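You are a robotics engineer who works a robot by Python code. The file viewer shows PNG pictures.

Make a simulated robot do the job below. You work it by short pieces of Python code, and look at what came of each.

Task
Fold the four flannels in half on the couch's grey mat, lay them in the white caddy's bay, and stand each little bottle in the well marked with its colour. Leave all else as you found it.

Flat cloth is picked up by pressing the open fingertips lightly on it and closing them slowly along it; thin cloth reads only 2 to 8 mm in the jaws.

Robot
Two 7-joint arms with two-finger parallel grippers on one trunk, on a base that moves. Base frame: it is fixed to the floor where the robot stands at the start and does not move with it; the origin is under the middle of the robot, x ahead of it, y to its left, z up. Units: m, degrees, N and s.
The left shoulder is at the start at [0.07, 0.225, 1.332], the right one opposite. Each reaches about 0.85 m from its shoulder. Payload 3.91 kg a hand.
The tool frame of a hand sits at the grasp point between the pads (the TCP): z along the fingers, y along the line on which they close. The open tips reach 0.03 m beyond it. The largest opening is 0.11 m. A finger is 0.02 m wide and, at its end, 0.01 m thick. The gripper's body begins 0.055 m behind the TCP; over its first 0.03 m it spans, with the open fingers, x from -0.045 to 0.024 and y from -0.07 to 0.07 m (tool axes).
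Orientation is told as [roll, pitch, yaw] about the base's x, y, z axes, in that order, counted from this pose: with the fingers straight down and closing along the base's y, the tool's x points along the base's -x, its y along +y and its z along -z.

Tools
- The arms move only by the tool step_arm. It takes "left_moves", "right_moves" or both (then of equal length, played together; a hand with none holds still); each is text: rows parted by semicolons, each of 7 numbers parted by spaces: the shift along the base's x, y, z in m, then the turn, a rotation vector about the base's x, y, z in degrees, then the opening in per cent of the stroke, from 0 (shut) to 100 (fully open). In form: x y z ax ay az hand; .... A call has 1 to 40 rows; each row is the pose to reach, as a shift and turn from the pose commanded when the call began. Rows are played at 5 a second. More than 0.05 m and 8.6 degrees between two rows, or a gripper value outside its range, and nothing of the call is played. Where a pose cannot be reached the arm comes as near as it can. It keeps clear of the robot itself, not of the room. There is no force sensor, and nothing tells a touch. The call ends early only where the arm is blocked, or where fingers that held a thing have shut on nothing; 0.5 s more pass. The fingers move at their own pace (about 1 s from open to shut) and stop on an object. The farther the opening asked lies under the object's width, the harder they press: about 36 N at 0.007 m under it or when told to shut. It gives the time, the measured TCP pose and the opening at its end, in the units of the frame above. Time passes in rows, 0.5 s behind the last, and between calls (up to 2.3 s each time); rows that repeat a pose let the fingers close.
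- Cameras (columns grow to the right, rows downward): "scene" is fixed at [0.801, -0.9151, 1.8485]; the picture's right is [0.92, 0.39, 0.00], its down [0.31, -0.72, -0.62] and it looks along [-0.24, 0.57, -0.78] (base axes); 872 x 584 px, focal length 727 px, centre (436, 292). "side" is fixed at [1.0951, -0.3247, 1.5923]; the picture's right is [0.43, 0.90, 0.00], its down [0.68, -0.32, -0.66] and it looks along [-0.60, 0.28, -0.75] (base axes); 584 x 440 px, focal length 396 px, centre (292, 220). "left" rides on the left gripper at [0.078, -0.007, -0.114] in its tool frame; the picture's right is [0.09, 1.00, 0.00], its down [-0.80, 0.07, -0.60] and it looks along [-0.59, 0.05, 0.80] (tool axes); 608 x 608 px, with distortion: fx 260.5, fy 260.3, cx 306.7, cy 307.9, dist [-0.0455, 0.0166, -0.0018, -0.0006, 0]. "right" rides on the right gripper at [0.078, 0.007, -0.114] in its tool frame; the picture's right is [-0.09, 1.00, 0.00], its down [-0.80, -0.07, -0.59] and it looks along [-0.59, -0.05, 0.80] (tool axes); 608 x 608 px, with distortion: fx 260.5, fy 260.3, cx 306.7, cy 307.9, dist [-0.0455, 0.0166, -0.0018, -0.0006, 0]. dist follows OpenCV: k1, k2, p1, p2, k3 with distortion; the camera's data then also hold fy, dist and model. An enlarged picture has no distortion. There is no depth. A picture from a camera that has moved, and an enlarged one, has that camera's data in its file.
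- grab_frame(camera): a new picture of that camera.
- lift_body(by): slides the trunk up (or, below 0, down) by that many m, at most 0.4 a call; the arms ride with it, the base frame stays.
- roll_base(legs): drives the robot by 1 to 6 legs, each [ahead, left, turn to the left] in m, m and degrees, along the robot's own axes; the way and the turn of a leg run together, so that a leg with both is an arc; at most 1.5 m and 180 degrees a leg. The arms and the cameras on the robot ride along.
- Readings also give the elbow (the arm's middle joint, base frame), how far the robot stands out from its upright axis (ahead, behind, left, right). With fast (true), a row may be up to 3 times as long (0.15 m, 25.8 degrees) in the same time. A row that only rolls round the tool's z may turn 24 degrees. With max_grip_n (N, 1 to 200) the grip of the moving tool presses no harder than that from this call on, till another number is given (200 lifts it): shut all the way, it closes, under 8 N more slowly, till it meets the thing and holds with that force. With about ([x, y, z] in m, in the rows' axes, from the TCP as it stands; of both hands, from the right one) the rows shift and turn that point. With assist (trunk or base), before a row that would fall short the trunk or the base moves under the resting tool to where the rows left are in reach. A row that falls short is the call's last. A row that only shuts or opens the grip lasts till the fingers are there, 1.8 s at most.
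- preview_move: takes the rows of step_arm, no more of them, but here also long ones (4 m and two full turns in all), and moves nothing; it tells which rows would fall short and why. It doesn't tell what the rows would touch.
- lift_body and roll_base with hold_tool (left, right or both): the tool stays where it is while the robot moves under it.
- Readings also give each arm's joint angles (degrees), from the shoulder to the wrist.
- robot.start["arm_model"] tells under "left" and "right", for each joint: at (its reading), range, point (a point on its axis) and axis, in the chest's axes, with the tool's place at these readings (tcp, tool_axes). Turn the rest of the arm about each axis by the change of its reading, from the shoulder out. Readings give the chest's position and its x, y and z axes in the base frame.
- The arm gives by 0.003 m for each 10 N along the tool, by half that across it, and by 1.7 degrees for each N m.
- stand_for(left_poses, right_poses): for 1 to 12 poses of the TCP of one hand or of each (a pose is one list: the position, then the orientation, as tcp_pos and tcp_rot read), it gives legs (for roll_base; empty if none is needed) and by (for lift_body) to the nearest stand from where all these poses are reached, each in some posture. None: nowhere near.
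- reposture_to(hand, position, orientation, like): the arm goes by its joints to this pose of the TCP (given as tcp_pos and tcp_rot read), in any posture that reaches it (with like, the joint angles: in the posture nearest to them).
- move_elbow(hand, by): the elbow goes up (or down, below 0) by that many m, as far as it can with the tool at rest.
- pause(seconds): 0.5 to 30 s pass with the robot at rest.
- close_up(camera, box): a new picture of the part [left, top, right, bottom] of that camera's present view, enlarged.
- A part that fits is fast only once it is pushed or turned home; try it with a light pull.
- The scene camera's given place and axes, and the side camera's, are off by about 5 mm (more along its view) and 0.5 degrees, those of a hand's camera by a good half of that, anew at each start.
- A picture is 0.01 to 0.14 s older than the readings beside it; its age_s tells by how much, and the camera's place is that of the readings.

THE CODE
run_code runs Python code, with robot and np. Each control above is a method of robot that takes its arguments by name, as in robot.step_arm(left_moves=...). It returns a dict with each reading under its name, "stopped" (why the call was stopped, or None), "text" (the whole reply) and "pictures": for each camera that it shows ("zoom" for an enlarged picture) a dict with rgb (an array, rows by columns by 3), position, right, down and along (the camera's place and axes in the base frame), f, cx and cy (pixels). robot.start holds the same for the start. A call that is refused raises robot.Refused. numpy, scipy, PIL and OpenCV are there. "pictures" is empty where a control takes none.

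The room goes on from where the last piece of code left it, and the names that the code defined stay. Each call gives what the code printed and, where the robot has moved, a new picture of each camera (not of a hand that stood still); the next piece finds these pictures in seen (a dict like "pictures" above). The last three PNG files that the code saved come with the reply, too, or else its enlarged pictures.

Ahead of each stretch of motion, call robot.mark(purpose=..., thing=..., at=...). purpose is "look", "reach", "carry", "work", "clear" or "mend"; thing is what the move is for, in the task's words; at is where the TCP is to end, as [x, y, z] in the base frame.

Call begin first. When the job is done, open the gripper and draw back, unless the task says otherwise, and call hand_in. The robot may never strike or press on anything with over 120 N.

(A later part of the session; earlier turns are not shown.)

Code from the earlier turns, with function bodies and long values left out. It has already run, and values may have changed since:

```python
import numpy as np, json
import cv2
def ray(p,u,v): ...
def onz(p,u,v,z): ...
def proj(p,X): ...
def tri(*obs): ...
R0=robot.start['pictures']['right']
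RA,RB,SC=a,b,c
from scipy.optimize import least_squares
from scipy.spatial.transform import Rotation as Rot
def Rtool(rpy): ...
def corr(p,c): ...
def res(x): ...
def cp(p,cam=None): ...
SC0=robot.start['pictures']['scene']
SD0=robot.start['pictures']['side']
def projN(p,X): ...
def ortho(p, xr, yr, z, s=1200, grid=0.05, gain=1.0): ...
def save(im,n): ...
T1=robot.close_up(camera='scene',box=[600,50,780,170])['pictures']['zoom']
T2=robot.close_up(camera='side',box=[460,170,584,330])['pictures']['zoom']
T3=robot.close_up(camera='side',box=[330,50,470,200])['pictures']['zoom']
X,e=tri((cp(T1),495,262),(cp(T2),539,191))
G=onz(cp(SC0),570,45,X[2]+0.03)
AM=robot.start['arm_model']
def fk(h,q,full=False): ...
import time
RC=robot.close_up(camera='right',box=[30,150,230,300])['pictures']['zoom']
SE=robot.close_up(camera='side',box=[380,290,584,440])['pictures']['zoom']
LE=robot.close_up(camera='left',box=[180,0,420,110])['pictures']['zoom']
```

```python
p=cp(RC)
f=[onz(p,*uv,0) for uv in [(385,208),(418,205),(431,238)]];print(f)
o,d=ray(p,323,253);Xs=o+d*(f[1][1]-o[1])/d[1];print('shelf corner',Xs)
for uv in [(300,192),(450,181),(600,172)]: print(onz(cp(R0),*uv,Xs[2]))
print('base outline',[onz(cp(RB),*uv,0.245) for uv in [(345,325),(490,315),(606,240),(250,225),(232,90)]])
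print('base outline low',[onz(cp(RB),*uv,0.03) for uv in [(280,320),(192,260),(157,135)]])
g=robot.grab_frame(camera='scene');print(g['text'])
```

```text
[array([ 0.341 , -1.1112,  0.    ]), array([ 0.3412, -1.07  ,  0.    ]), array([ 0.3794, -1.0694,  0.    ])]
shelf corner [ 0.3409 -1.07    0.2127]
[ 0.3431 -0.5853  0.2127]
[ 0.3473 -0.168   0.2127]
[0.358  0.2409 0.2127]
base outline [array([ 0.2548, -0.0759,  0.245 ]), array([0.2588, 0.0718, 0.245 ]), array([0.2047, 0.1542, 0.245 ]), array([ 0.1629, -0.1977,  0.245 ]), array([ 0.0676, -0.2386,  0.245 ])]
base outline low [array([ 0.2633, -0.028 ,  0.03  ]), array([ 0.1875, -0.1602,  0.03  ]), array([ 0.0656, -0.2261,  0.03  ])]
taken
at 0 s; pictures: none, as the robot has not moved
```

```python
def Rz(a): return Rot.from_euler('z',a,degrees=True).as_matrix()
def Ry(a): return Rot.from_euler('y',a,degrees=True).as_matrix()
def Rx(a): return Rot.from_euler('x',a,degrees=True).as_matrix()
D0=np.diag([-1,1,-1.])
def Rh(tilt=0,yaw=0,roll=0,flip=False):
    # tilt: fingers lean toward +x ; roll: about base x ; flip: camera on far side
    return Rx(roll)@Rz(yaw)@Ry(-tilt)@(Rz(180) if flip else np.eye(3))@D0
def fkJ(h,q):
    m=AM[h];R=np.eye(3);t=np.zeros(3);pp=[];aa=[]
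    for i in range(7):
        a=AX[h][i];p=PT[h][i]
        pp.append(R@p+t);aa.append(R@a)
        Ri=cv2.Rodrigues(a*np.radians(q[i]-m['at'][i]))[0]
        t=t+R@(p-Ri@p);R=R@Ri
    x=R@np.array(m['tcp'])+t;pp=np.array(pp);aa=np.array(aa)
    J=np.vstack([np.cross(aa,x-pp).T,aa.T])
    return x,R@TA[h],pp,J
AX={h:np.array(AM[h]['axis'])/np.linalg.norm(AM[h]['axis'],axis=1)[:,None] for h in AM}
PT={h:np.array(AM[h]['point']) for h in AM}
TA={h:Rot.from_matrix(np.array(AM[h]['tool_axes']).T).as_matrix() for h in AM}
RG={h:np.array(AM[h]['range']) for h in AM}
def ik(h,x,R,q0,it=80,null=0.0):
    q=np.array(q0,float);lo,hi=RG[h][:,0]+2,RG[h][:,1]-2;mid=(lo+hi)/2
    for k in range(it):
        xx,RR,pp,J=fkJ(h,q)
        e=np.concatenate([x-xx,0.3*cv2.Rodrigues(R@RR.T)[0].ravel()]);J=J.copy();J[3:]*=0.3
        if np.linalg.norm(e)<3e-4 and (null==0 or k>it//2): break
        Jp=J.T@np.linalg.inv(J@J.T+1e-4*np.eye(6))
        dq=np.degrees(Jp@e)
        if null and k<it//2: dq+=(np.eye(7)-np.linalg.pinv(J)@J)@(-null*((q-mid)/(hi-mid))**3*10)
        dq*=min(1,15/np.abs(dq).max());q=np.clip(q+dq,lo,hi)
    return q,np.linalg.norm(e),pp
def tochest(st,x,R):
    Rb=Rz(st[2]);return Rb.T@(np.array(x)-[st[0],st[1],st[3]]),Rb.T@R
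def fromchest(st,x): return (Rz(st[2])@np.array(x).T).T+[st[0],st[1],st[3]]
rng=np.random.default_rng(0)
def sols(h,st,x,R,n=12):
    xc,Rc=tochest(st,x,R);out=[]
    for k in range(n):
        q0=np.array([rng.uniform(0,70),rng.uniform(0,70),rng.uniform(-80,30),60,0,rng.uniform(-60,60),rng.uniform(-150,150)])
        q,e,pp=ik(h,xc,Rc,q0,null=1.0)
        if e<1e-3: out.append((np.min(np.minimum(q-RG[h][:,0],RG[h][:,1]-q)),q,fromchest(st,pp)))
    out.sort(key=lambda a:-a[0]);return out
def tcp_from_tip(tip,R): return np.array(tip)-0.03*R[:,2]
for hd,zs,tilt in [(25,1.15,30),(25,1.1,30),(30,1.1,25),(25,1.15,35),(25,1.2,40)]:
    print('heading',hd,'z',zs,'tilt',tilt)
    for name,yb,xn,xf,ys in [('green',0.28,.667,.852,(.415,.30)),('bay',-0.145,.70,.885,(-.065,-.165))]:
        st=(0.055,yb,hd,zs)
        for y in ys:
            for h,x,fl in(('left',xn,False),('right',xf,True)):
                R=Rh(tilt,flip=fl);s=sols(h,st,tcp_from_tip([x,y,0.705],R),R,6)
                print('  ',name,y,h,'none' if not s else (np.round(s[0][1]),s[0][2][3]))
```

```text
heading 25 z 1.15 tilt 30
   green 0.415 left (array([ 47.,  -7., -57.,  51., -32., -52.,  64.]), array([0.2441, 0.5624, 0.9564]))
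   green 0.415 right none
   green 0.3 left none
   green 0.3 right (array([ 57.,  24., -54.,  39., -40., -42., -87.]), array([0.4744, 0.112 , 1.0094]))
   bay -0.065 left none
   bay -0.065 right none
   bay -0.165 left none
   bay -0.165 right (array([ 60.,  22., -49.,  26., -36., -37., -99.]), array([ 0.4795, -0.3023,  1.0203]))
heading 25 z 1.1 tilt 30
   green 0.415 left (array([ 50.,  -6., -55.,  57., -43., -57.,  73.]), array([0.2517, 0.5725, 0.9184]))
   green 0.415 right (array([  65.,    5.,  -41.,   22.,  -27.,  -52., -106.]), array([0.4665, 0.212 , 0.9862]))
   green 0.3 left (array([ 47., -21., -57.,  47., -26., -62.,  62.]), array([0.2606, 0.4923, 0.9224]))
   green 0.3 right (array([ 56.,  26., -44.,  47., -46., -50., -88.]), array([0.4742, 0.0974, 0.9594]))
   bay -0.065 left (array([ 52., -19., -51.,  41., -28., -57.,  57.]), array([0.2717, 0.0835, 0.9372]))
   bay -0.065 right (array([  65.,    8.,  -34.,   18.,  -23.,  -50., -117.]), array([ 0.475 , -0.2301,  0.9913]))
   bay -0.165 left none
   bay -0.165 right (array([ 59.,  27., -43.,  37., -43., -45., -97.]), array([ 0.4814, -0.3264,  0.9737]))
heading 30 z 1.1 tilt 25
   green 0.415 left (array([ 53., -17., -50.,  42., -42., -58.,  63.]), array([0.2532, 0.5366, 0.942 ]))
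   green 0.415 right (array([  64.,   12.,  -35.,   24.,  -35.,  -56., -103.]), array([0.4851, 0.2136, 0.9847]))
   green 0.3 left none
   green 0.3 right (array([ 59.,  32., -47.,  45., -57., -44., -78.]), array([0.4983, 0.1078, 0.9795]))
   bay -0.065 left none
   bay -0.065 right (array([  64.,   15.,  -29.,   20.,  -32.,  -54., -113.]), array([ 0.4932, -0.2287,  0.991 ]))
   bay -0.165 left none
   bay -0.165 right (array([ 57.,  31., -33.,  36., -49., -48., -98.]), array([ 0.4956, -0.3148,  0.9733]))
heading 25 z 1.15 tilt 35
   green 0.415 left (array([ 45.,  -3., -62.,  57., -26., -50.,  63.]), array([0.2309, 0.5763, 0.9456]))
   green 0.415 right (array([  61.,    2.,  -44.,   15.,  -14.,  -44., -112.]), array([0.4515, 0.2259, 1.0185]))
   green 0.3 left (array([ 45., -19., -67.,  45., -16., -53.,  62.]), array([0.2509, 0.4969, 0.9595]))
   green 0.3 right (array([ 55.,  28., -58.,  46., -35., -42., -85.]), array([0.4697, 0.092 , 1.0017]))
   bay -0.065 left (array([ 48., -18., -59.,  38., -17., -48.,  54.]), array([0.2593, 0.0838, 0.9693]))
   bay -0.065 right (array([  62.,    3.,  -29.,    9.,   -5.,  -40., -132.]), array([ 0.46  , -0.2088,  1.0262]))
   bay -0.165 left none
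   bay -0.165 right (array([ 57.,  27., -55.,  37., -33., -36., -92.]), array([ 0.4745, -0.3286,  1.01  ]))
heading 25 z 1.2 tilt 40
   green 0.415 left (array([ 42.,  -3., -68.,  52., -12., -41.,  58.]), array([0.2196, 0.5687, 0.9825]))
   green 0.415 right none
   green 0.3 left none
   green 0.3 right (array([ 55.,  25., -73.,  40., -23., -35., -79.]), array([0.4661, 0.1064, 1.0448]))
   bay -0.065 left (array([ 45., -20., -64.,  28.,  -6., -36.,  50.]), array([0.252 , 0.0642, 1.0117]))
   bay -0.065 right none
   bay -0.165 left none
   bay -0.165 right (array([ 55.,  23., -66.,  29., -21., -28., -90.]), array([ 0.4662, -0.3091,  1.0452]))
at 0 s; pictures: none, as the robot has not moved
```

```python
from scipy.optimize import minimize
def optst(tasks,st0,q0s,ybmax=0.29,fix={},bx=0.055,zel=0.90):
    n=len(tasks)
    def unpack(v): return (bx,v[0],v[1]*100,v[2]),v[4:].reshape(n,7)*100,v[3]*100
    def eq(v):
        st,Q,m=unpack(v);r=[]
        for (h,x,R),q in zip(tasks,Q):
            xc,Rc=tochest(st,x,R);xx,RR,pp,J=fkJ(h,q)
            r+=list(xc-xx)+list(0.3*cv2.Rodrigues(Rc@RR.T)[0].ravel())
        for k,val in fix.items(): r.append((st[k]-val)/(100 if k==2 else 1))
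        return np.array(r)
    def ine(v):
        st,Q,m=unpack(v);r=[]
        for (h,x,R),q in zip(tasks,Q):
            w=np.array([1,1,1,3.,1,1,1])
            r+=list((q-RG[h][:,0]-m*w)/100)+list((RG[h][:,1]-q-m)/100)
            r.append(fkJ(h,q)[2][3][2]+st[3]-zel)
        r.append(ybmax-st[1]);return np.array(r)
    v0=np.concatenate([[st0[1],st0[2]/100,st0[3],0.0],np.array(q0s).ravel()/100])
    s=minimize(lambda v:-v[3],v0,method='SLSQP',constraints=[{'type':'eq','fun':eq},{'type':'ineq','fun':ine}],options={'maxiter':80})
    return unpack(s.x),s.success
qL=[50,-15,-55,45,-30,-55,60];qR=[60,20,-40,35,-35,-48,-100]
t0=time.time()
for tl,tr in [(30,30),(35,35),(40,40),(35,40)]:
  for name,yb,xn,xf,ys in [('bay',-0.18,.70,.88,(-.065,-.165)),('green',0.25,.667,.85,(.415,.30))]:
    tasks=[];q0=[]
    for y in ys:
        for h,x,fl,q,t in(('left',xn,False,qL,tl),('right',xf,True,qR,tr)):
            R=Rh(t,flip=fl);tasks.append((h,tcp_from_tip([x,y,0.705],R),R));q0.append(q)
    (st,Q,m),ok=optst(tasks,(0.055,yb,25,1.1),q0)
    print(tl,tr,name,ok,np.round(st,3),round(m,1));print(np.round(Q))
print(time.time()-t0)
```

```text
30 30 bay False [ 0.055 -0.171 17.137  0.946] 4.5
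[[  83.   -1.  -74.   57.  -74.  -33.  120.]
 [  77.   -7.  -18.   16.   -2.  -66. -147.]
 [  84.  -18.  -73.   41.  -72.  -36.  120.]
 [  78.   12.  -42.   27.  -57.  -54.  -93.]]
30 30 green False [ 0.055  0.29  18.296  1.018] 9.4
[[  65.    4.  -62.   67.  -70.  -49.  109.]
 [  63.   -6.  -21.   30.    5.  -67. -148.]
 [  65.  -14.  -63.   54.  -65.  -56.  109.]
 [  62.   17.  -36.   45.  -53.  -60.  -93.]]
35 35 bay False [ 0.055 -0.168 17.888  1.008] 8.5
[[  69.    1.  -68.   63.  -61.  -46.  108.]
 [  65.   -3.  -25.   28.   -3.  -62. -140.]
 [  66.  -14.  -64.   51.  -54.  -56.  101.]
 [  65.   18.  -41.   42.  -45.  -55.  -98.]]
35 35 green False [ 0.055  0.29  19.711  1.046] 12.0
[[  61.    6.  -67.   71.  -56.  -51.  102.]
 [  57.    1.  -31.   38.   -8.  -64. -129.]
 [  58.  -11.  -66.   60.  -50.  -59.   98.]
 [  55.   23.  -39.   55.  -44.  -58.  -94.]]
40 40 bay False [ 0.055 -0.168 19.094  1.03 ] 11.0
[[  65.    3.  -72.   67.  -48.  -49.  101.]
 [  61.    4.  -37.   35.  -12.  -58. -122.]
 [  62.  -12.  -70.   56.  -42.  -56.   95.]
 [  59.   23.  -46.   51.  -37.  -53.  -96.]]
40 40 green False [ 0.055  0.29  20.995  1.055] 14.1
[[  59.    8.  -71.   75.  -45.  -51.   97.]
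 [  56.    8.  -41.   44.  -14.  -61. -115.]
 [  57.   -9.  -72.   64.  -39.  -59.   94.]
 [  52.   28.  -44.   62.  -37.  -56.  -93.]]
35 40 bay False [ 0.055 -0.163 16.62   1.021] 9.8
[[  65.    2.  -66.   64.  -58.  -49.  104.]
 [  63.   -0.  -35.   32.   -9.  -57. -128.]
 [  63.  -13.  -63.   52.  -51.  -58.   98.]
 [  62.   20.  -47.   48.  -38.  -52.  -97.]]
35 40 green False [ 0.055  0.29  19.003  1.051] 13.1
[[  60.    7.  -66.   72.  -56.  -51.  101.]
 [  57.    4.  -40.   41.  -10.  -60. -119.]
 [  57.  -10.  -66.   60.  -49.  -60.   97.]
 [  54.   25.  -46.   59.  -37.  -56.  -93.]]
2.9159207344055176
at 0 s; pictures: none, as the robot has not moved
```

```python
ST={'last':robot.start}
def meas(h,r=None):
    r=r or ST['last'];return np.array(r[h+'_tcp_pos']),Rtool(r[h+'_tcp_rot'])
CMD={h:meas(h) for h in('left','right')}
def stance(r=None):
    r=r or ST['last'];c=r['chest position'];return (c[0],c[1],r['robot x, y, heading'][2],c[2])
def rowtxt(h,poses):
    p0,R0_=CMD[h];out=[]
    for p,R,g in poses:
        rv=Rot.from_matrix(R@R0_.T).as_rotvec(degrees=True)
        out.append(' '.join('%.5f'%v for v in np.array(p)-p0)+' '+' '.join('%.3f'%v for v in rv)+' %.2f'%np.clip(g/0.11*100,0,100))
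    return '; '.join(out)
def emu(st,x,R):
    xc,Rc=tochest(st,x,R);s=stance();return fromchest(s,xc),Rz(s[2])@Rc
RL=Rh(32);RR=Rh(37,flip=True)
def tp(tip,R): return np.array(tip,float)-0.03*R[:,2]
st=(0.055,-0.165,18,1.04)
Lp=[];Rp=[]
# way in
Lp+=[(np.array([0.45,0.12,1.15]),Rh(15),0.04)];Rp+=[(np.array([0.5,-0.35,1.1]),Rh(15,yaw=0)@Rz(-80),0.04)]
for y,z in [(-0.115,0.86),(-0.165,0.82),(-0.065,0.71),(-0.065,0.82),(-0.165,0.71)]:
    Lp.append(emu(st,tp([0.70,y,z],RL),RL)+(0.04,));Rp.append(emu(st,tp([0.875,y,z],RR),RR)+(0.04,))
r=robot.preview_move(left_moves=rowtxt('left',Lp),right_moves=rowtxt('right',Rp))
print(r)
```

```text
{'stopped': None, 'text': "left hand would fall short: row 1, 2, 3, 4, 5, 6 (row 1: the arm would meet the robot's body; short by 0.191 m and 13.0 degrees; another posture of the arm reaches the last pose; with assist the robot looks for a place from which the rows are in reach)", 'left hand would fall short': "row 1, 2, 3, 4, 5, 6 (row 1: the arm would meet the robot's body; short by 0.191 m and 13.0 degrees; another posture of the arm reaches the last pose; with assist the robot looks for a place from which the rows are in reach)", 'pictures': {}}
at 0 s; pictures: scene, side
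```

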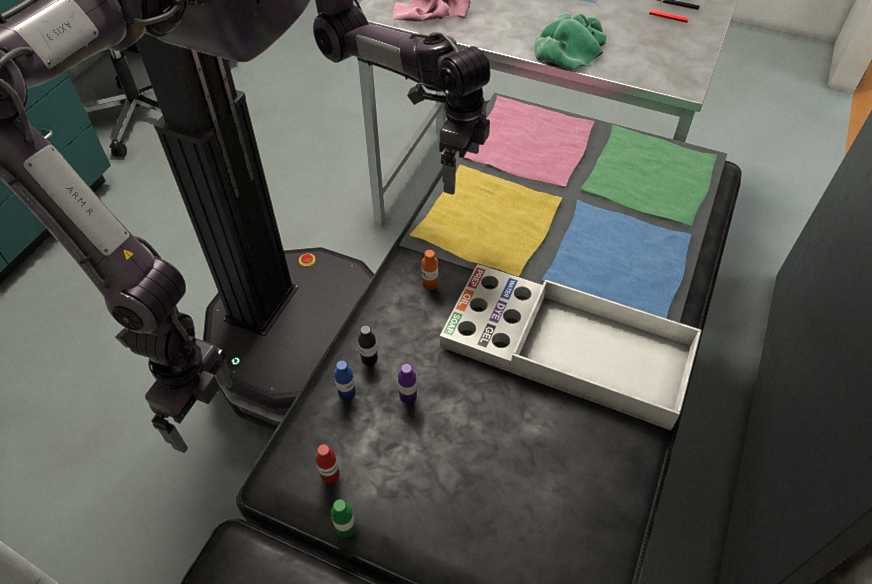

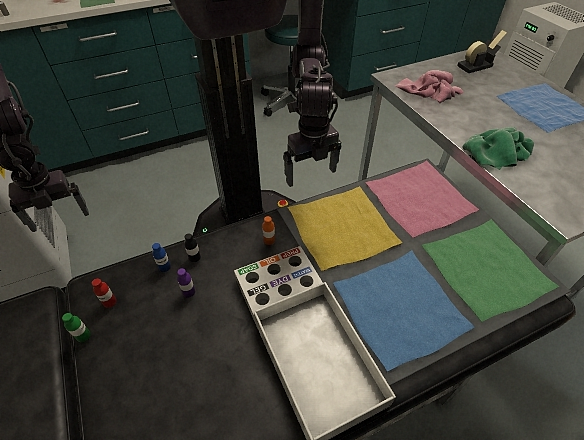

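```python
def pv(Lp=None,Rp=None):
    kw={}
    if Lp: kw['left_moves']=rowtxt('left',Lp)
    if Rp: kw['right_moves']=rowtxt('right',Rp)
    return robot.preview_move(**kw)['text']
def test(st,xn=0.70,xf=0.875,tl=32,tr=37,path=[(-0.115,0.86),(-0.165,0.82),(-0.065,0.71),(-0.065,0.82),(-0.165,0.71)],flip=True):
    RL=Rh(tl);RR=Rh(tr,flip=flip)
    Lp=[(np.array([0.52,0.18,0.95]),Rh(20),0.04),(np.array([0.60,0.16,1.08]),Rh(30),0.04)]
    Rp=[(np.array([0.45,-0.45,0.95]),Rh(10)@Rz(60 if flip else 0)@np.eye(3),0.04),(np.array([0.6,-0.3,1.08]),Rh(25)@Rz(-120 if flip else 0),0.04)]
    Rp[0]=(Rp[0][0],Rh(10)@Rz(-60 if flip else 0),0.04)
    for y,z in path:
        Lp.append(emu(st,tp([xn,y,z],RL),RL)+(0.04,));Rp.append(emu(st,tp([xf,y,z],RR),RR)+(0.04,))
    return pv(Lp,Rp)
for st in [(0.055,-0.165,18,1.04),(0.055,-0.165,18,1.08),(0.055,-0.13,18,1.04),(0.055,-0.10,22,1.04),(0.055,-0.165,14,1.04)]:
    print(st,test(st))
```

```text
(0.055, -0.165, 18, 1.04) left hand would fall short: row 3, 4, 5, 6 (row 3: the arm would meet the robot's body; short by 0.078 m and 5.0 degrees; another posture of the arm reaches the last pose; with assist the robot looks for a place from which the rows are in reach)
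(0.055, -0.165, 18, 1.08) left hand would fall short: row 3 (row 3: the arm would meet the robot's body; short by 0.06 m and 4.0 degrees; another posture of the arm reaches the last pose; with assist the robot looks for a place from which the rows are in reach)
(0.055, -0.13, 18, 1.04) left hand would fall short: row 3, 4, 5, 6, 7 (row 3: the arm would meet the robot's body; short by 0.103 m and 6.0 degrees; no clear posture reaches the last pose from here; it does with the base 0.0 m ahead and -0.1 to the left; it does with the tool turned by [-12.0, 4.0, -8.0] degrees about the base axes; with assist the robot looks for a place from which the rows are in reach)
(0.055, -0.1, 22, 1.04) left hand would fall short: row 3, 4, 5, 6, 7 (row 3: the arm would meet the robot's body; short by 0.169 m and 8.0 degrees; no clear posture reaches the last pose from here; it does with the base 0.0 m ahead and -0.1 to the left; it does with the tool turned by [-25.0, -13.0, -11.0] degrees about the base axes; with assist the robot looks for a place from which the rows are in reach)
(0.055, -0.165, 14, 1.04) left hand would fall short: row 3, 4, 5, 7 (row 3: the arm would meet the robot's body; short by 0.029 m and 1.0 degrees; another posture of the arm reaches the last pose; with assist the robot looks for a place from which the rows are in reach)
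at 0 s; pictures: scene, side
```

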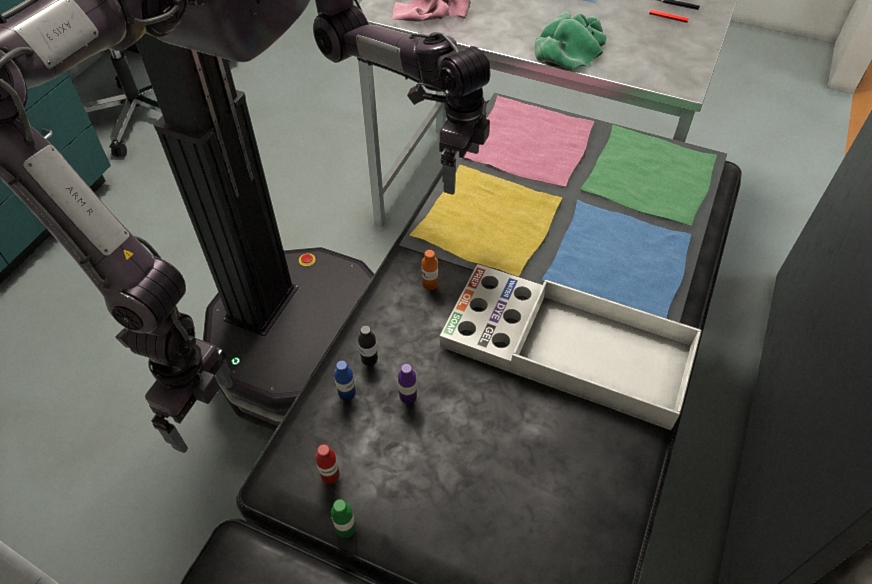

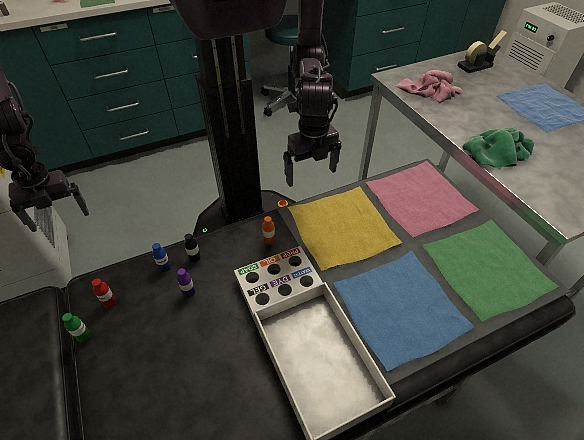

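```python
def test(st,xn=0.70,xf=0.875,tl=32,tr=37,path=[(-0.115,0.86),(-0.165,0.82),(-0.065,0.71),(-0.065,0.82),(-0.165,0.71)],flip=True,which='LR',way=None):
    RL=Rh(tl);RR=Rh(tr,flip=flip)
    Lp=way or [(np.array([0.52,0.18,0.95]),Rh(20),0.04),(np.array([0.60,0.16,1.08]),Rh(30),0.04)]
    Lp=list(Lp)
    Rp=[(np.array([0.45,-0.45,0.95]),Rh(10)@Rz(-60 if flip else 0),0.04),(np.array([0.6,-0.3,1.08]),Rh(25)@Rz(-120 if flip else 0),0.04)]
    for y,z in path:
        Lp.append(emu(st,tp([xn,y,z],RL),RL)+(0.04,));Rp.append(emu(st,tp([xf,y,z],RR),RR)+(0.04,))
    return pv(Lp if 'L' in which else None,Rp if 'R' in which else None).replace('; with assist the robot looks for a place from which the rows are in reach','')
print(test((0.055,-0.165,18,1.04),which='L'))
for hd in (8,12,16):
  for yb in (-0.17,-0.21,-0.25):
    for z in (1.04,1.10):
        st=(0.055,yb,hd,z);print(st,test(st,tl=35,tr=40))
```

```text
left hand would fall short: row 3, 4, 5, 6 (row 3: the arm would meet the robot's body; short by 0.078 m and 5.0 degrees; another posture of the arm reaches the last pose)
(0.055, -0.17, 8, 1.04) left hand would fall short: row 6 (row 6: the arm would meet the other arm; short by 0.064 m and 0.0 degrees; another posture of the arm reaches the last pose)
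right hand would fall short: row 5, 6 (row 5: the arm is stretched; short by 0.043 m and 0.0 degrees; another posture of the arm reaches the last pose)
(0.055, -0.17, 8, 1.1) left hand would fall short: row 6, 7 (row 6: the arm would meet the other arm; short by 0.034 m and 0.0 degrees; another posture of the arm reaches the last pose)
right hand would fall short: row 5, 6 (row 5: the arm is stretched; short by 0.071 m and 0.0 degrees; another posture of the arm reaches the last pose)
(0.055, -0.21, 8, 1.04) left hand would fall short: row 6, 7 (row 6: the arm would meet the other arm; short by 0.015 m and 0.0 degrees; another posture of the arm reaches the last pose)
right hand would fall short: row 5, 6, 7 (row 5: joint 4 at its end (1 is at the shoulder); short by 0.082 m and 0.0 degrees; another posture of the arm reaches the last pose)
(0.055, -0.21, 8, 1.1) right hand would fall short: row 5, 6, 7 (row 5: the arm is stretched; short by 0.109 m and 0.0 degrees; the last pose is in reach with the trunk moved by -0.05 m)
(0.055, -0.25, 8, 1.04) left hand would fall short: row 4 (row 4: the arm would meet the other arm; short by 0.055 m and 0.0 degrees; another posture of the arm reaches the last pose)
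right hand would fall short: row 3, 4, 5, 6, 7 (row 3: the arm is stretched; short by 0.023 m and 3.0 degrees; the last pose is in reach with the trunk moved by -0.05 m)
(0.055, -0.25, 8, 1.1) left hand would fall short: row 3, 4 (row 3: the arm would meet the other arm; short by 0.01 m and 1.0 degrees; another posture of the arm reaches the last pose)
right hand would fall short: row 3, 4, 5, 6, 7 (row 3: the arm is stretched; short by 0.026 m and 3.0 degrees; the last pose is in reach with the trunk moved by -0.15 m)
(0.055, -0.17, 12, 1.04) right hand would fall short: row 5 (row 5: the arm is stretched; short by 0.008 m and 0.0 degrees; another posture of the arm reaches the last pose)
(0.055, -0.17, 12, 1.1) right hand would fall short: row 5, 6 (row 5: the arm would meet the other arm; short by 0.042 m and 0.0 degrees; another posture of the arm reaches the last pose)
(0.055, -0.21, 12, 1.04) left hand would fall short: row 6, 7 (row 6: the arm would meet the other arm; short by 0.063 m and 0.0 degrees; another posture of the arm reaches the last pose)
right hand would fall short: row 5, 6 (row 5: the arm is stretched; short by 0.047 m and 0.0 degrees; another posture of the arm reaches the last pose)
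(0.055, -0.21, 12, 1.1) left hand would fall short: row 6, 7 (row 6: the arm would meet the other arm; short by 0.02 m and 0.0 degrees; another posture of the arm reaches the last pose)
right hand would fall short: row 5, 6, 7 (row 5: the arm is stretched; short by 0.075 m and 0.0 degrees; another posture of the arm reaches the last pose)
(0.055, -0.25, 12, 1.04) left hand would fall short: row 7 (row 7: the arm would meet the other arm; short by 0.133 m and 0.0 degrees; another posture of the arm reaches the last pose)
right hand would fall short: row 5, 6, 7 (row 5: the arm would meet the other arm; short by 0.09 m and 0.0 degrees; another posture of the arm reaches the last pose)
(0.055, -0.25, 12, 1.1) right hand would fall short: row 3, 5, 6, 7 (row 3: the arm is stretched; short by 0.006 m and 1.0 degrees; the last pose is in reach with the trunk moved by -0.05 m)
(0.055, -0.17, 16, 1.04) left hand would fall short: row 3, 4 (row 3: the arm would meet the robot's body; short by 0.031 m and 2.0 degrees; another posture of the arm reaches the last pose)
(0.055, -0.17, 16, 1.1) left hand would fall short: row 4, 6 (row 4: the arm would meet the robot's body; short by 0.053 m and 0.0 degrees; another posture of the arm reaches the last pose)
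right hand would fall short: row 5 (row 5: the arm is stretched; short by 0.01 m and 0.0 degrees; another posture of the arm reaches the last pose)
(0.055, -0.21, 16, 1.04) left hand would fall short: row 4 (row 4: the arm would meet the robot's body; short by 0.065 m and 0.0 degrees; another posture of the arm reaches the last pose)
right hand would fall short: row 5 (row 5: the arm is stretched; short by 0.013 m and 0.0 degrees; another posture of the arm reaches the last pose)
(0.055, -0.21, 16, 1.1) left hand would fall short: row 6 (row 6: the arm would meet the other arm; short by 0.049 m and 0.0 degrees; another posture of the arm reaches the last pose)
right hand would fall short: row 5, 6 (row 5: the arm is stretched; short by 0.045 m and 0.0 degrees; another posture of the arm reaches the last pose)
(0.055, -0.25, 16, 1.04) left hand would fall short: row 6, 7 (row 6: the arm would meet the other arm; short by 0.04 m and 0.0 degrees; another posture of the arm reaches the last pose)
right hand would fall short: row 5, 6 (row 5: the arm is stretched; short by 0.057 m and 0.0 degrees; another posture of the arm reaches the last pose)
(0.055, -0.25, 16, 1.1) left hand would fall short: row 7 (row 7: the arm would meet the other arm; short by 0.125 m and 0.0 degrees; another posture of the arm reaches the last pose)
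right hand would fall short: row 5, 6, 7 (row 5: the arm is stretched; short by 0.082 m and 0.0 degrees; another posture of the arm reaches the last pose)
at 0 s; pictures: scene, side
```

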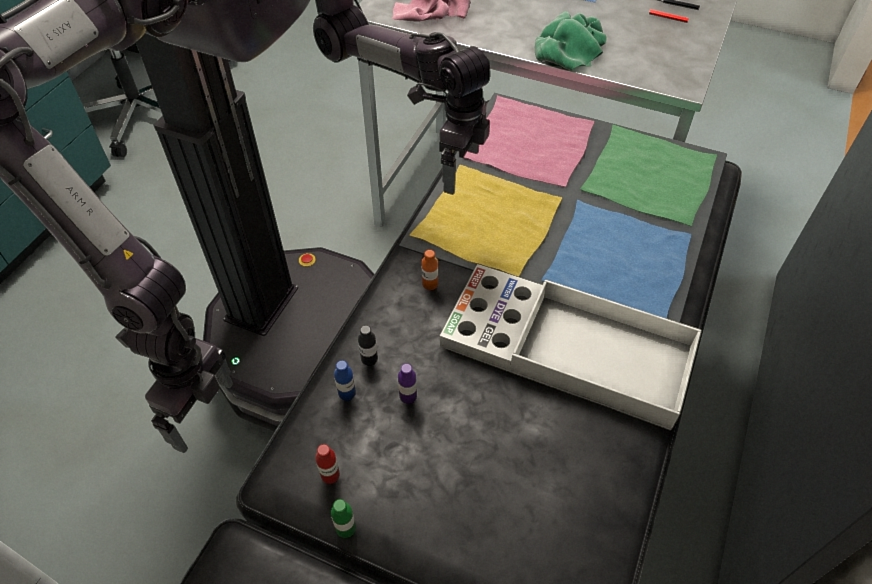

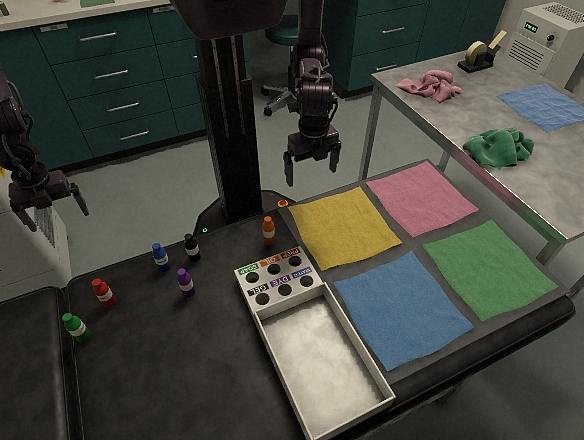

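```python
import re
def short(t):
    return 'OK' if 'would fall short' not in t else ' | '.join(re.sub(r'; (another|no clear|the last).*','',l).replace('hand would fall short: ','').replace('the arm would meet','meet') for l in t.split('\n') if 'would fall' in l)
Pm=[(-0.075,0.86),(-0.06,0.82),(-0.11,0.79),(-0.16,0.715),(-0.16,0.80)]
Pp=[(-0.10,0.86),(-0.17,0.82),(-0.12,0.79),(-0.07,0.715),(-0.07,0.80)]
t0=time.time()
for nm,path in(('to -y',Pm),('to +y',Pp)):
  for hd in (11,15):
    for yb in (-0.14,-0.17,-0.20):
      for z in (1.02,1.06):
        st=(0.05,yb,hd,z);print(nm,st,short(test(st,xn=0.70,xf=0.87,tl=30,tr=40,path=path)))
print(time.time()-t0)
```

```text
to -y (0.05, -0.14, 11, 1.02) left row 5 (row 5: meet the robot's body; short by 0.007 m and 0.0 degrees
to -y (0.05, -0.14, 11, 1.06) left row 6 (row 6: meet the robot's body; short by 0.023 m and 0.0 degrees
to -y (0.05, -0.17, 11, 1.02) left row 7 (row 7: meet the robot's body; short by 0.05 m and 0.0 degrees
to -y (0.05, -0.17, 11, 1.06) left row 7 (row 7: meet the robot's body; short by 0.011 m and 0.0 degrees
to -y (0.05, -0.2, 11, 1.02) left row 3 (row 3: meet the other arm; short by 0.009 m and 0.0 degrees | right row 4 (row 4: meet the other arm; short by 0.039 m and 0.0 degrees
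to -y (0.05, -0.2, 11, 1.06) left row 3 (row 3: meet the other arm; short by 0.01 m and 1.0 degrees | right row 4 (row 4: meet the other arm; short by 0.039 m and 0.0 degrees
to -y (0.05, -0.14, 15, 1.02) left row 3, 4, 5, 6, 7 (row 3: meet the robot's body; short by 0.05 m and 2.0 degrees
to -y (0.05, -0.14, 15, 1.06) left row 3, 4, 5, 6, 7 (row 3: meet the robot's body; short by 0.036 m and 2.0 degrees
to -y (0.05, -0.17, 15, 1.02) left row 3, 4, 5, 6, 7 (row 3: meet the robot's body; short by 0.028 m and 2.0 degrees
to -y (0.05, -0.17, 15, 1.06) left row 3, 5 (row 3: meet the robot's body; short by 0.013 m and 1.0 degrees
to -y (0.05, -0.2, 15, 1.02) left row 3, 5 (row 3: meet the robot's body; short by 0.009 m and 1.0 degrees
to -y (0.05, -0.2, 15, 1.06) left row 7 (row 7: meet the robot's body; short by 0.021 m and 0.0 degrees
to +y (0.05, -0.14, 11, 1.02) left row 3, 4, 5 (row 3: meet the robot's body; short by 0.018 m and 1.0 degrees
to +y (0.05, -0.14, 11, 1.06) left row 3, 4, 5 (row 3: meet the robot's body; short by 0.006 m and 0.0 degrees
to +y (0.05, -0.17, 11, 1.02) left row 4, 5 (row 4: meet the robot's body; short by 0.069 m and 0.0 degrees | right row 6 (row 6: meet the other arm; short by 0.004 m and 0.0 degrees
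to +y (0.05, -0.17, 11, 1.06) left row 4 (row 4: meet the robot's body; short by 0.045 m and 0.0 degrees | right row 6, 7 (row 6: meet the other arm; short by 0.026 m and 0.0 degrees
to +y (0.05, -0.2, 11, 1.02) left row 4, 7 (row 4: meet the robot's body; short by 0.028 m and 0.0 degrees | right row 6, 7 (row 6: meet the other arm; short by 0.038 m and 0.0 degrees
to +y (0.05, -0.2, 11, 1.06) left row 7 (row 7: meet the other arm; short by 0.035 m and 0.0 degrees | right row 6, 7 (row 6: the arm is stretched; short by 0.054 m and 0.0 degrees
to +y (0.05, -0.14, 15, 1.02) left row 3, 4, 5, 6, 7 (row 3: meet the robot's body; short by 0.067 m and 3.0 degrees
to +y (0.05, -0.14, 15, 1.06) left row 3, 4, 5, 6, 7 (row 3: meet the robot's body; short by 0.053 m and 3.0 degrees
to +y (0.05, -0.17, 15, 1.02) left row 3, 4, 5, 6, 7 (row 3: meet the robot's body; short by 0.047 m and 2.0 degrees
to +y (0.05, -0.17, 15, 1.06) left row 3, 4, 5 (row 3: meet the robot's body; short by 0.032 m and 2.0 degrees
to +y (0.05, -0.2, 15, 1.02) left row 3, 4, 5 (row 3: meet the robot's body; short by 0.025 m and 1.0 degrees
to +y (0.05, -0.2, 15, 1.06) left row 3, 4, 5, 7 (row 3: meet the robot's body; short by 0.01 m and 1.0 degrees | right row 6 (row 6: the arm is stretched; short by 0.017 m and 0.0 degrees
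10.809079647064209
at 0 s; pictures: scene, side
```

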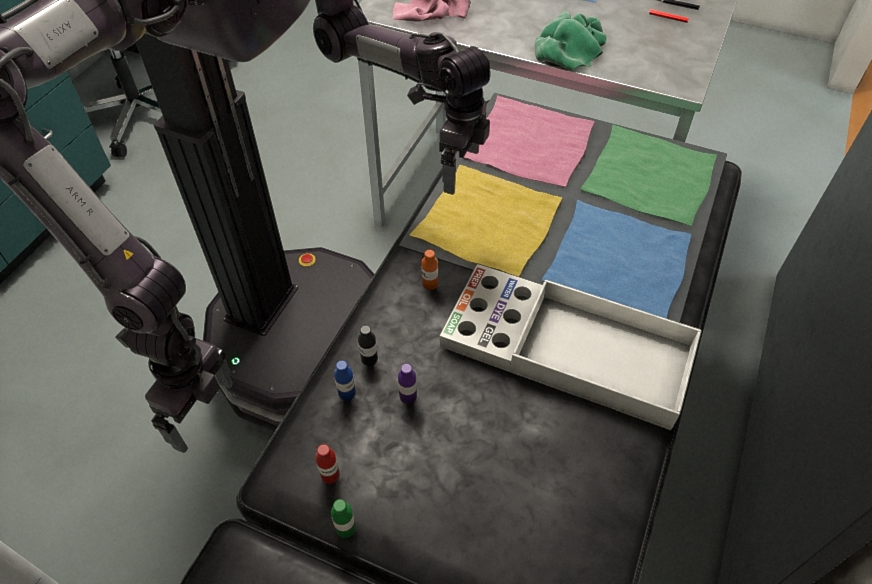

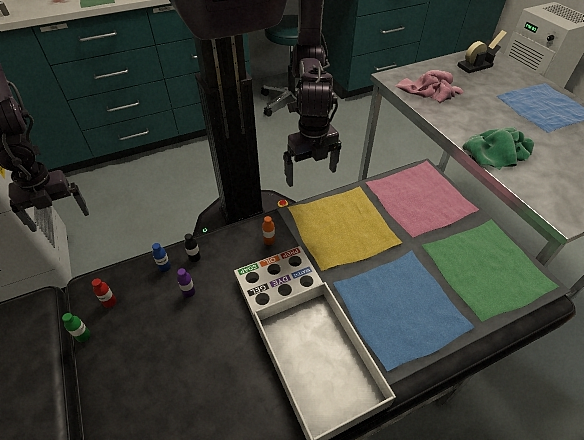

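```python
print('behind',[onz(cp(SC0),*uv,0) for uv in [(118,155),(150,108),(105,185),(0,280)]],[onz(cp(SD0),*uv,0) for uv in [(266,118),(210,135),(330,108),(40,175)]])
RG0={h:RG[h].copy() for h in RG}
for h in RG: RG[h][1,0]=-10
for nm,path in(('to -y',[(-0.06,0.82),(-0.16,0.715),(-0.16,0.79)]),('to +y',[(-0.17,0.82),(-0.07,0.715),(-0.07,0.79)])):
    tasks=[];q0=[]
    for y,z in path:
        for h,x,fl,q,t in(('left',0.70,False,[65,2,-70,60,-58,-49,104],30),('right',0.87,True,qR,40)):
            R=Rh(t,flip=fl);tasks.append((h,tp([x,y,z],R),R));q0.append(q)
    (st,Q,m),ok=optst(tasks,(0.05,-0.17,12,1.05),q0,bx=0.05)
    print(nm,np.round(st,3),round(m,1));print(np.round(Q))
st=(-0.15,0.09,13,1.06)
for h,x,fl,t in(('left',0.385,False,30),('right',0.56,True,37)):
    R=Rh(t,flip=fl);xc,Rc=tochest(st,tp([x,0.135,0.78],R),R)
    for q3 in(-50,-65,-80,-95):
        f=lambda q:np.concatenate([xc-fkJ(h,q)[0],0.3*cv2.Rodrigues(Rc@fkJ(h,q)[1].T)[0].ravel(),[(q[2]-q3)/100]])
        s=least_squares(f,[60,20,q3,70,-45,-50,100 if h=='left' else -100])
        print(h,np.round(s.x),round(s.cost,8),fromchest(st,fkJ(h,s.x)[2][3]))
```

```text
behind [array([-1.1468,  0.5475,  0.    ]), array([-1.2096,  0.8287,  0.    ]), array([-1.0855,  0.3955,  0.    ]), array([-1.111, -0.102,  0.   ])] [array([-1.1075,  0.5212,  0.    ]), array([-1.0885,  0.1117,  0.    ]), array([-1.0239,  0.981 ,  0.    ]), array([-1.1484, -0.9222,  0.    ])]
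to -y [ 0.05  -0.195 14.199  1.036] 1.5
[[  76.    4.  -55.   59.  -82.  -46.  114.]
 [  77.   -8.  -36.   21.  -17.  -61. -122.]
 [  68.   -8.  -64.   50.  -62.  -50.  106.]
 [  64.   10.  -47.   40.  -30.  -53. -103.]
 [  87.   -8.  -82.   51.  -72.  -28.  128.]
 [  68.   11.  -42.   44.  -41.  -60. -100.]]
to +y [ 0.05  -0.195 13.149  0.978] -0.5
[[ 103.  -10.  -90.   49.  -76.  -11.  136.]
 [  75.    9.  -34.   43.  -50.  -66.  -99.]
 [  73.    6.  -61.   62.  -75.  -44.  114.]
 [  74.  -10.  -36.   17.  -10.  -56. -127.]
 [  83.    4.  -61.   60.  -84.  -39.  120.]
 [  85.  -10.  -42.   13.  -30.  -56. -109.]]
left [  56.   -3.  -50.   81. -104.  -67.  143.] 0.0 [0.1194 0.3544 0.9042]
left [ 67.   3. -65.  84. -93. -52. 146.] 0.0 [0.1362 0.3898 0.9496]
left [ 79.   6. -80.  87. -84. -39. 151.] 0.0 [0.1482 0.4076 1.0054]
left [ 92.   6. -95.  90. -74. -26. 158.] 0.0 [0.1531 0.408  1.0668]
right [ 62.  17. -50.  68. -68. -63. -62.] 0.0 [ 0.2388 -0.1239  0.9378]
right [ 71.  20. -65.  68. -70. -52. -50.] 0.0 [ 0.2527 -0.1312  0.9767]
right [ 80.  21. -80.  68. -69. -41. -41.] 0.0 [ 0.2611 -0.1327  1.015 ]
right [ 89.  20. -95.  69. -65. -31. -33.] 0.0 [ 0.2649 -0.1278  1.0535]
at 0 s; pictures: none, as the robot has not moved
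```

```python
def mk(path,xn,xf,tl,tr):
    tasks=[];q0=[]
    for y,z,rl,rr in path:
        for h,x,fl,q,t,ro in(('left',xn,False,[60,2,-65,60,-50,-49,100],tl,rl),('right',xf,True,qR,tr,rr)):
            R=Rh(t,flip=fl,roll=ro);tasks.append((h,tp([x,y,z],R),R));q0.append(q)
    return tasks,q0
# roll>0: fingers point to +y (body leans to -y)
for tl,tr in((32,38),(36,42)):
  for nm,path in(('to -y',[(-0.06,0.82,0,18),(-0.16,0.715,-15,0),(-0.15,0.78,-15,0)]),('to +y',[(-0.17,0.82,-18,0),(-0.07,0.715,0,15),(-0.08,0.78,0,15)])):
    tasks,q0=mk(path,0.70,0.87,tl,tr)
    (st,Q,m),ok=optst(tasks,(0.05,-0.17,12,1.05),q0,bx=0.05)
    print(tl,tr,nm,np.round(st,3),round(m,1));print(np.round(Q))
for bx in(-0.23,-0.19,-0.15):
    tasks,q0=mk([(0.135,0.705,0,0),(0.135,0.82,0,0),(0.04,0.71,-12,0)],0.382,0.555,32,38)
    (st,Q,m),ok=optst(tasks,(bx,0.05,12,1.08),q0,bx=bx)
    print('yellow',np.round(st,3),round(m,1));print(np.round(Q))
tasks,q0=mk([(0.415,0.705,0,0),(0.415,0.82,0,10),(0.32,0.71,-10,0)],0.675,0.845,32,38)
(st,Q,m),ok=optst(tasks,(0.05,0.29,12,1.08),q0,bx=0.05,ybmax=0.31)
print('green',np.round(st,3),round(m,1));print(np.round(Q))
```

```text
32 38 to -y [ 0.05  -0.195 15.128  1.079] 10.4
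[[  68.    4.  -53.   63.  -74.  -52.  106.]
 [  68.    2.  -34.   33.  -31.  -49. -101.]
 [  63.    0.  -69.   57.  -48.  -35.  106.]
 [  62.    8.  -46.   33.  -25.  -50. -109.]
 [  63.    0.  -56.   61.  -59.  -43.  106.]
 [  66.    9.  -45.   38.  -35.  -55. -102.]]
32 38 to +y [ 0.05  -0.202 16.798  1.029] 10.6
[[  88.    1.  -81.   62.  -62.  -15.  134.]
 [  70.   13.  -35.   46.  -50.  -65.  -96.]
 [  65.    3.  -59.   60.  -62.  -49.   99.]
 [  61.    1.  -28.   34.  -17.  -50. -118.]
 [  73.    1.  -58.   59.  -73.  -48.  109.]
 [  68.    7.  -36.   38.  -37.  -51.  -96.]]
36 42 to -y [ 0.05  -0.192 14.943  1.069] 13.2
[[  67.    7.  -55.   69.  -71.  -53.  107.]
 [  65.    4.  -36.   41.  -28.  -51. -101.]
 [  64.    3.  -73.   63.  -44.  -36.  110.]
 [  59.   12.  -49.   41.  -23.  -50. -106.]
 [  63.    3.  -60.   67.  -56.  -43.  109.]
 [  64.   13.  -47.   46.  -33.  -56. -100.]]
36 42 to +y [ 0.05  -0.171 14.15   1.03 ] 12.2
[[  90.    2.  -87.   68.  -57.  -18.  141.]
 [  67.   16.  -38.   52.  -47.  -62.  -97.]
 [  62.    6.  -62.   67.  -58.  -53.  102.]
 [  61.    5.  -41.   39.  -23.  -45. -103.]
 [  68.    2.  -56.   66.  -71.  -55.  110.]
 [  65.    9.  -40.   45.  -34.  -50.  -95.]]
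yellow [-0.23   0.025 14.988  1.021] 12.5
[[  70.    9.  -72.   73.  -68.  -44.  120.]
 [  63.    3.  -45.   40.  -28.  -60. -104.]
 [  99.    9.  -93.   77.  -71.  -16.  142.]
 [  73.    3.  -39.   41.  -48.  -68.  -92.]
 [  76.    3.  -83.   70.  -58.  -31.  132.]
 [  71.   21.  -67.   53.  -53.  -45.  -69.]]
yellow [-0.19  -0.011 21.1    1.14 ] 13.2
[[  54.   10.  -74.   72.  -45.  -47.   96.]
 [  53.    7.  -54.   41.  -16.  -55. -100.]
 [  59.    8.  -60.   79.  -71.  -53.  110.]
 [  57.   11.  -45.   56.  -37.  -68.  -89.]
 [  54.    3.  -76.   68.  -41.  -41.  103.]
 [  47.   24.  -52.   61.  -27.  -56.  -91.]]
yellow [-0.15  -0.029 24.238  1.167] 16.4
[[ 51.  14. -79.  77. -40. -47.  94.]
 [ 47.  11. -56.  51. -15. -60. -94.]
 [ 56.  12. -65.  86. -68. -53. 110.]
 [ 51.  15. -46.  66. -38. -73. -83.]
 [ 49.   6. -79.  74. -37. -42.  99.]
 [ 41.  28. -54.  69. -25. -59. -86.]]
green [ 0.05   0.3   14.762  0.993] 10.6
[[  72.    8.  -68.   70.  -71.  -44.  119.]
 [  69.    1.  -47.   34.  -33.  -59. -100.]
 [ 101.    8.  -91.   73.  -73.  -14.  139.]
 [  73.    4.  -32.   43.  -48.  -64.  -91.]
 [  83.    1.  -86.   67.  -61.  -26.  135.]
 [  73.   19.  -63.   49.  -55.  -46.  -72.]]
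at 0 s; pictures: none, as the robot has not moved
```

```python
LOG=[]
def upd(r,reset=('left','right')):
    ST['last']=r
    for h in reset: CMD[h]=meas(h,r)
    return r
def show(r=None):
    r=r or ST['last']
    print('stopped',r['stopped'],'clock',r['clock'],'base',r['robot x, y, heading'],'chest',r['chest position'])
    for h in('left','right'):
        p,R=meas(h,r);print(h,'tcp',p,'tip',p+0.03*R[:,2],'rot',r[h+'_tcp_rot'],'gap',r[h+'_finger_gap'],'err mm',np.round((p-CMD[h][0])*1000,1),'q',r[h+'_joint angles'],'elb',r[h+'_elbow'])
def leg_to(x,y,hd,frm=None):
    b=frm or ST['last']['robot x, y, heading'];th=hd-b[2]
    d=Rz(-(b[2]+th/2))[:2,:2]@np.array([x-b[0],y-b[1]])/np.sinc(np.radians(th)/2/np.pi)
    return [float(d[0]),float(d[1]),float(th)]
robot.mark(purpose='reach',thing='yellow flannel',at=[0.37,0.135,0.73])
r=upd(robot.roll_base(legs=[leg_to(-0.22,0.05,15)]));print(r['text']);show()
```

```text
clock: 2.3
left_tcp_pos: [0.1917, 0.2008, 0.9405]
left_tcp_rot: [0.1, 0.1, 14.6]
left_finger_gap: 0.11
left_joint angles: [6.9, -5.4, -23.6, 99.6, -6.8, -108.3, 30.5]
left_elbow: [-0.153, 0.264, 1.038]
right_tcp_pos: [0.1662, -0.4263, 0.8785]
right_tcp_rot: [0.1, 0.0, 14.7]
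right_finger_gap: 0.11
right_joint angles: [-7.6, 101.7, -47.0, 96.8, -34.5, 6.0, 95.5]
right_elbow: [-0.006, -0.432, 1.376]
trunk travel left (down, up): [-0.827, 0.113]
robot x, y, heading: [-0.2284, 0.0496, 14.7]
stands out: [0.49, 0.26, 0.28, 0.63]
chest position: [-0.2219, 0.0482, 1.3315]
chest axes: [[0.9674, 0.2534, -0.002], [-0.2534, 0.9674, 0.0021], [0.0025, -0.0015, 1.0]]
stopped None clock 2.3 base [-0.2284, 0.0496, 14.7] chest [-0.2219, 0.0482, 1.3315]
left tcp [0.1917 0.2008 0.9405] tip [0.1916 0.2008 0.9105] rot [0.1, 0.1, 14.6] gap 0.11 err mm [0. 0. 0.] q [6.9, -5.4, -23.6, 99.6, -6.8, -108.3, 30.5] elb [-0.153, 0.264, 1.038]
right tcp [ 0.1662 -0.4263  0.8785] tip [ 0.1662 -0.4262  0.8485] rot [0.1, 0.0, 14.7] gap 0.11 err mm [0. 0. 0.] q [-7.6, 101.7, -47.0, 96.8, -34.5, 6.0, 95.5] elb [-0.006, -0.432, 1.376]
at 2 s; pictures: scene, right, left, side
```

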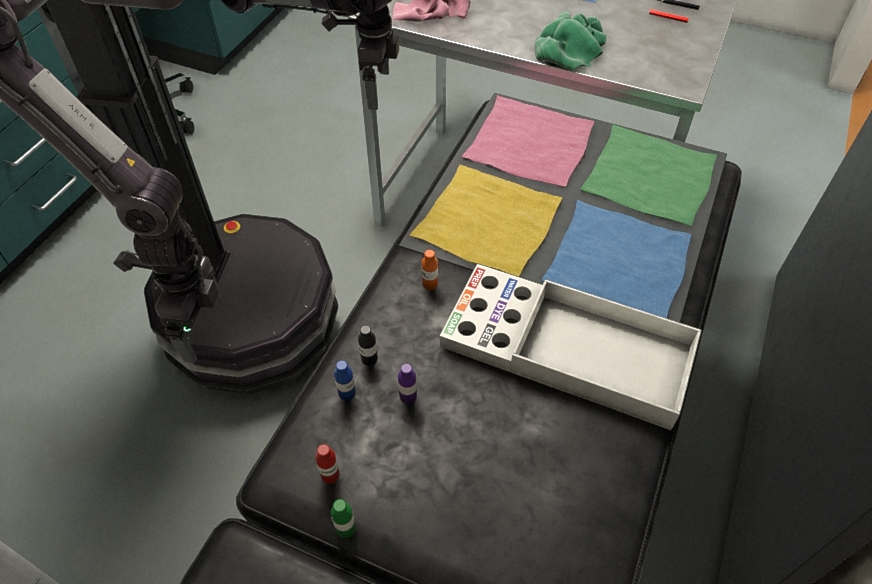

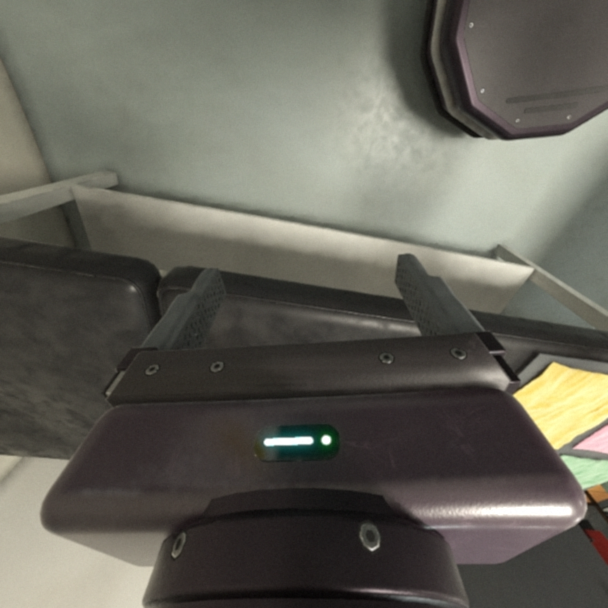

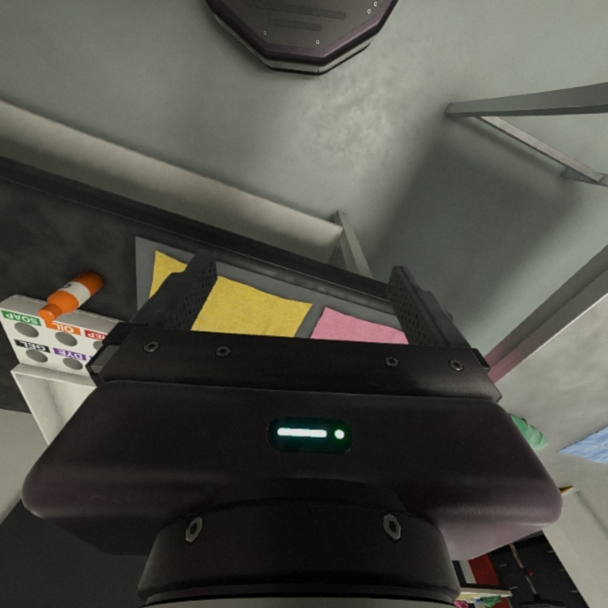

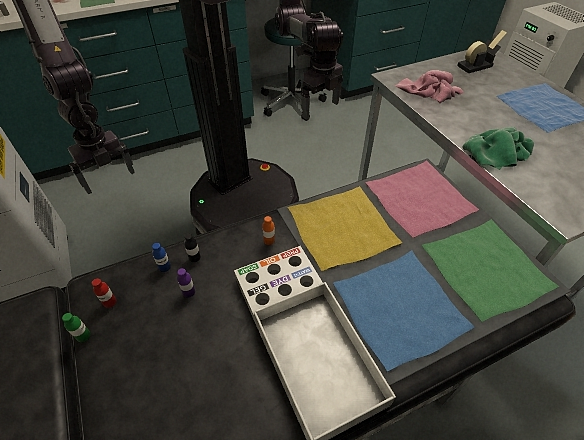

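```python
La=seen['left'];La['cam']='left';Ra=seen['right'];Ra['cam']='right'
La1=robot.close_up(camera='left',box=[0,220,190,410])['pictures']['zoom'];La1['cam']='left'
print('shelf corner -y',tri((cp(RC),323,253),(cp(Ra),76,187)))
print('shelf corner +y',tri((cp(La),342,224),(cp(Ra),534,266)))
print('leg foot',onz(cp(La),338,211,0),onz(cp(Ra),498,246,0),'table leg',onz(cp(La),447,116,0),onz(cp(La),448,104,0))
print('base front',[onz(cp(La),*uv,0.245) for uv in [(322,68),(262,60),(365,45)]],[onz(cp(La),*uv,0.05) for uv in [(318,75),(270,70)]])
def ikq3(h,st,x,R,q3,q0):
    xc,Rc=tochest(st,x,R)
    def f(q):
        xx,RR,_,_=fkJ(h,q);return np.concatenate([xc-xx,0.3*cv2.Rodrigues(Rc@RR.T)[0].ravel(),[(q[2]-q3)/100]])
    s=least_squares(f,q0);return s.x,fromchest(st,fkJ(h,s.x)[2][3])
RL=Rh(34);RR=Rh(40,flip=True)
st=stance()[:3]+(1.06,)
for h,x,R,q0,q3s in(('left',0.382,RL,[70,5,-70,70,-60,-40,120],(-60,-70,-80,-90)),('right',0.562,RR,[65,5,-45,40,-30,-60,-100],(-35,-45,-55,-65))):
    for q3 in q3s:
        q,e=ikq3(h,st,tp([x,0.135,0.77],R),R,q3,q0);print(h,np.round(q),e)
```

```text
shelf corner -y (array([ 0.354 , -1.0942,  0.1682]), [0.0062, 0.0062])
shelf corner +y (array([0.3403, 0.3781, 0.2251]), [0.0013, 0.0013])
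leg foot [0.3568 0.3969 0.    ] [0.3612 0.4057 0.    ] table leg [-0.0532  0.6155  0.    ] [-0.0808  0.5986  0.    ]
base front [array([0.0097, 0.1787, 0.245 ]), array([0.0433, 0.043 , 0.245 ]), array([-0.0592,  0.2561,  0.245 ])] [array([0.0028, 0.1743, 0.05  ]), array([0.0393, 0.0386, 0.05  ])]
left [ 63.   5. -60.  75. -74. -56. 118.] [0.0454 0.3658 0.9334]
left [ 70.   7. -70.  76. -72. -47. 125.] [0.055  0.377  0.9651]
left [ 77.   8. -80.  77. -69. -39. 131.] [0.0623 0.383  0.998 ]
left [ 85.   8. -90.  78. -66. -32. 137.] [0.0676 0.3834 1.032 ]
right [  55.    4.  -35.   53.  -13.  -69. -124.] [ 0.148  -0.0958  0.9015]
right [ 62.   8. -45.  49. -34. -63. -99.] [ 0.168  -0.1079  0.9336]
right [ 68.   9. -55.  46. -44. -56. -84.] [ 0.1794 -0.1089  0.9607]
right [ 73.   9. -65.  43. -49. -49. -73.] [ 0.1861 -0.1062  0.9837]
at 2 s; pictures: 076_zoom.png
```

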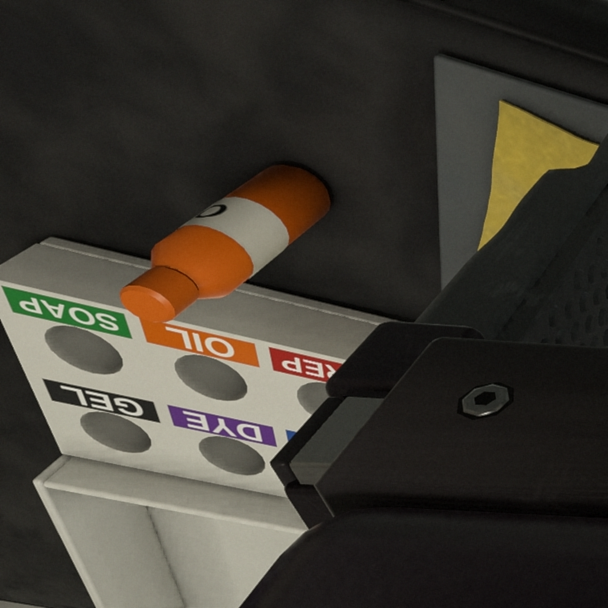

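```python
def rpy(R): return Rot.from_matrix(R@D0.T).as_euler('xyz',degrees=True).tolist()
dz=stance()[3]-1.06
pl=tp([0.382,0.135,0.77+dz],RL);pr=tp([0.562,0.135,0.77+dz],RR)
robot.mark(purpose='reach',thing='yellow flannel',at=pl.tolist())
r=upd(robot.reposture_to(hand='left',position=pl.tolist(),orientation=rpy(RL),like=[74,8,-76,77,-70,-42,128]));show()
robot.mark(purpose='reach',thing='yellow flannel',at=pr.tolist())
r=upd(robot.reposture_to(hand='right',position=pr.tolist(),orientation=rpy(RR),like=[68,9,-55,46,-44,-56,-84]));show()
```

```text
stopped None clock 5.9 base [-0.2283, 0.0496, 14.7] chest [-0.2199, 0.0484, 1.3314]
left tcp [0.3653 0.1348 1.0663] tip [0.3821 0.1348 1.0414] rot [-0.1, -34.0, 0.2] gap 0.11 err mm [0. 0. 0.] q [76.3, 9.0, -78.2, 78.3, -70.7, -41.0, 131.7] elb [0.061, 0.386, 1.265]
right tcp [ 0.1665 -0.4262  0.8783] tip [ 0.1664 -0.4262  0.8483] rot [0.1, 0.1, 14.7] gap 0.11 err mm [0. 0. 0.] q [-7.7, 102.0, -47.3, 97.1, -34.1, 6.1, 95.7] elb [-0.006, -0.431, 1.378]
stopped None clock 10.6 base [-0.2283, 0.0496, 14.7] chest [-0.218, 0.0514, 1.3305]
left tcp [0.3655 0.1352 1.0664] tip [0.3823 0.1352 1.0415] rot [-0.1, -34.0, 0.2] gap 0.11 err mm [0. 0. 0.] q [76.4, 8.7, -78.1, 78.5, -71.3, -41.3, 132.2] elb [0.061, 0.385, 1.264]
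right tcp [0.5429 0.1344 1.0643] tip [0.5621 0.1345 1.0413] rot [0.0, 39.9, -179.8] gap 0.11 err mm [0. 0. 0.] q [68.2, 10.6, -55.4, 48.9, -46.3, -57.2, -80.6] elb [0.181, -0.116, 1.23]
at 11 s; pictures: scene, right, left, side
```

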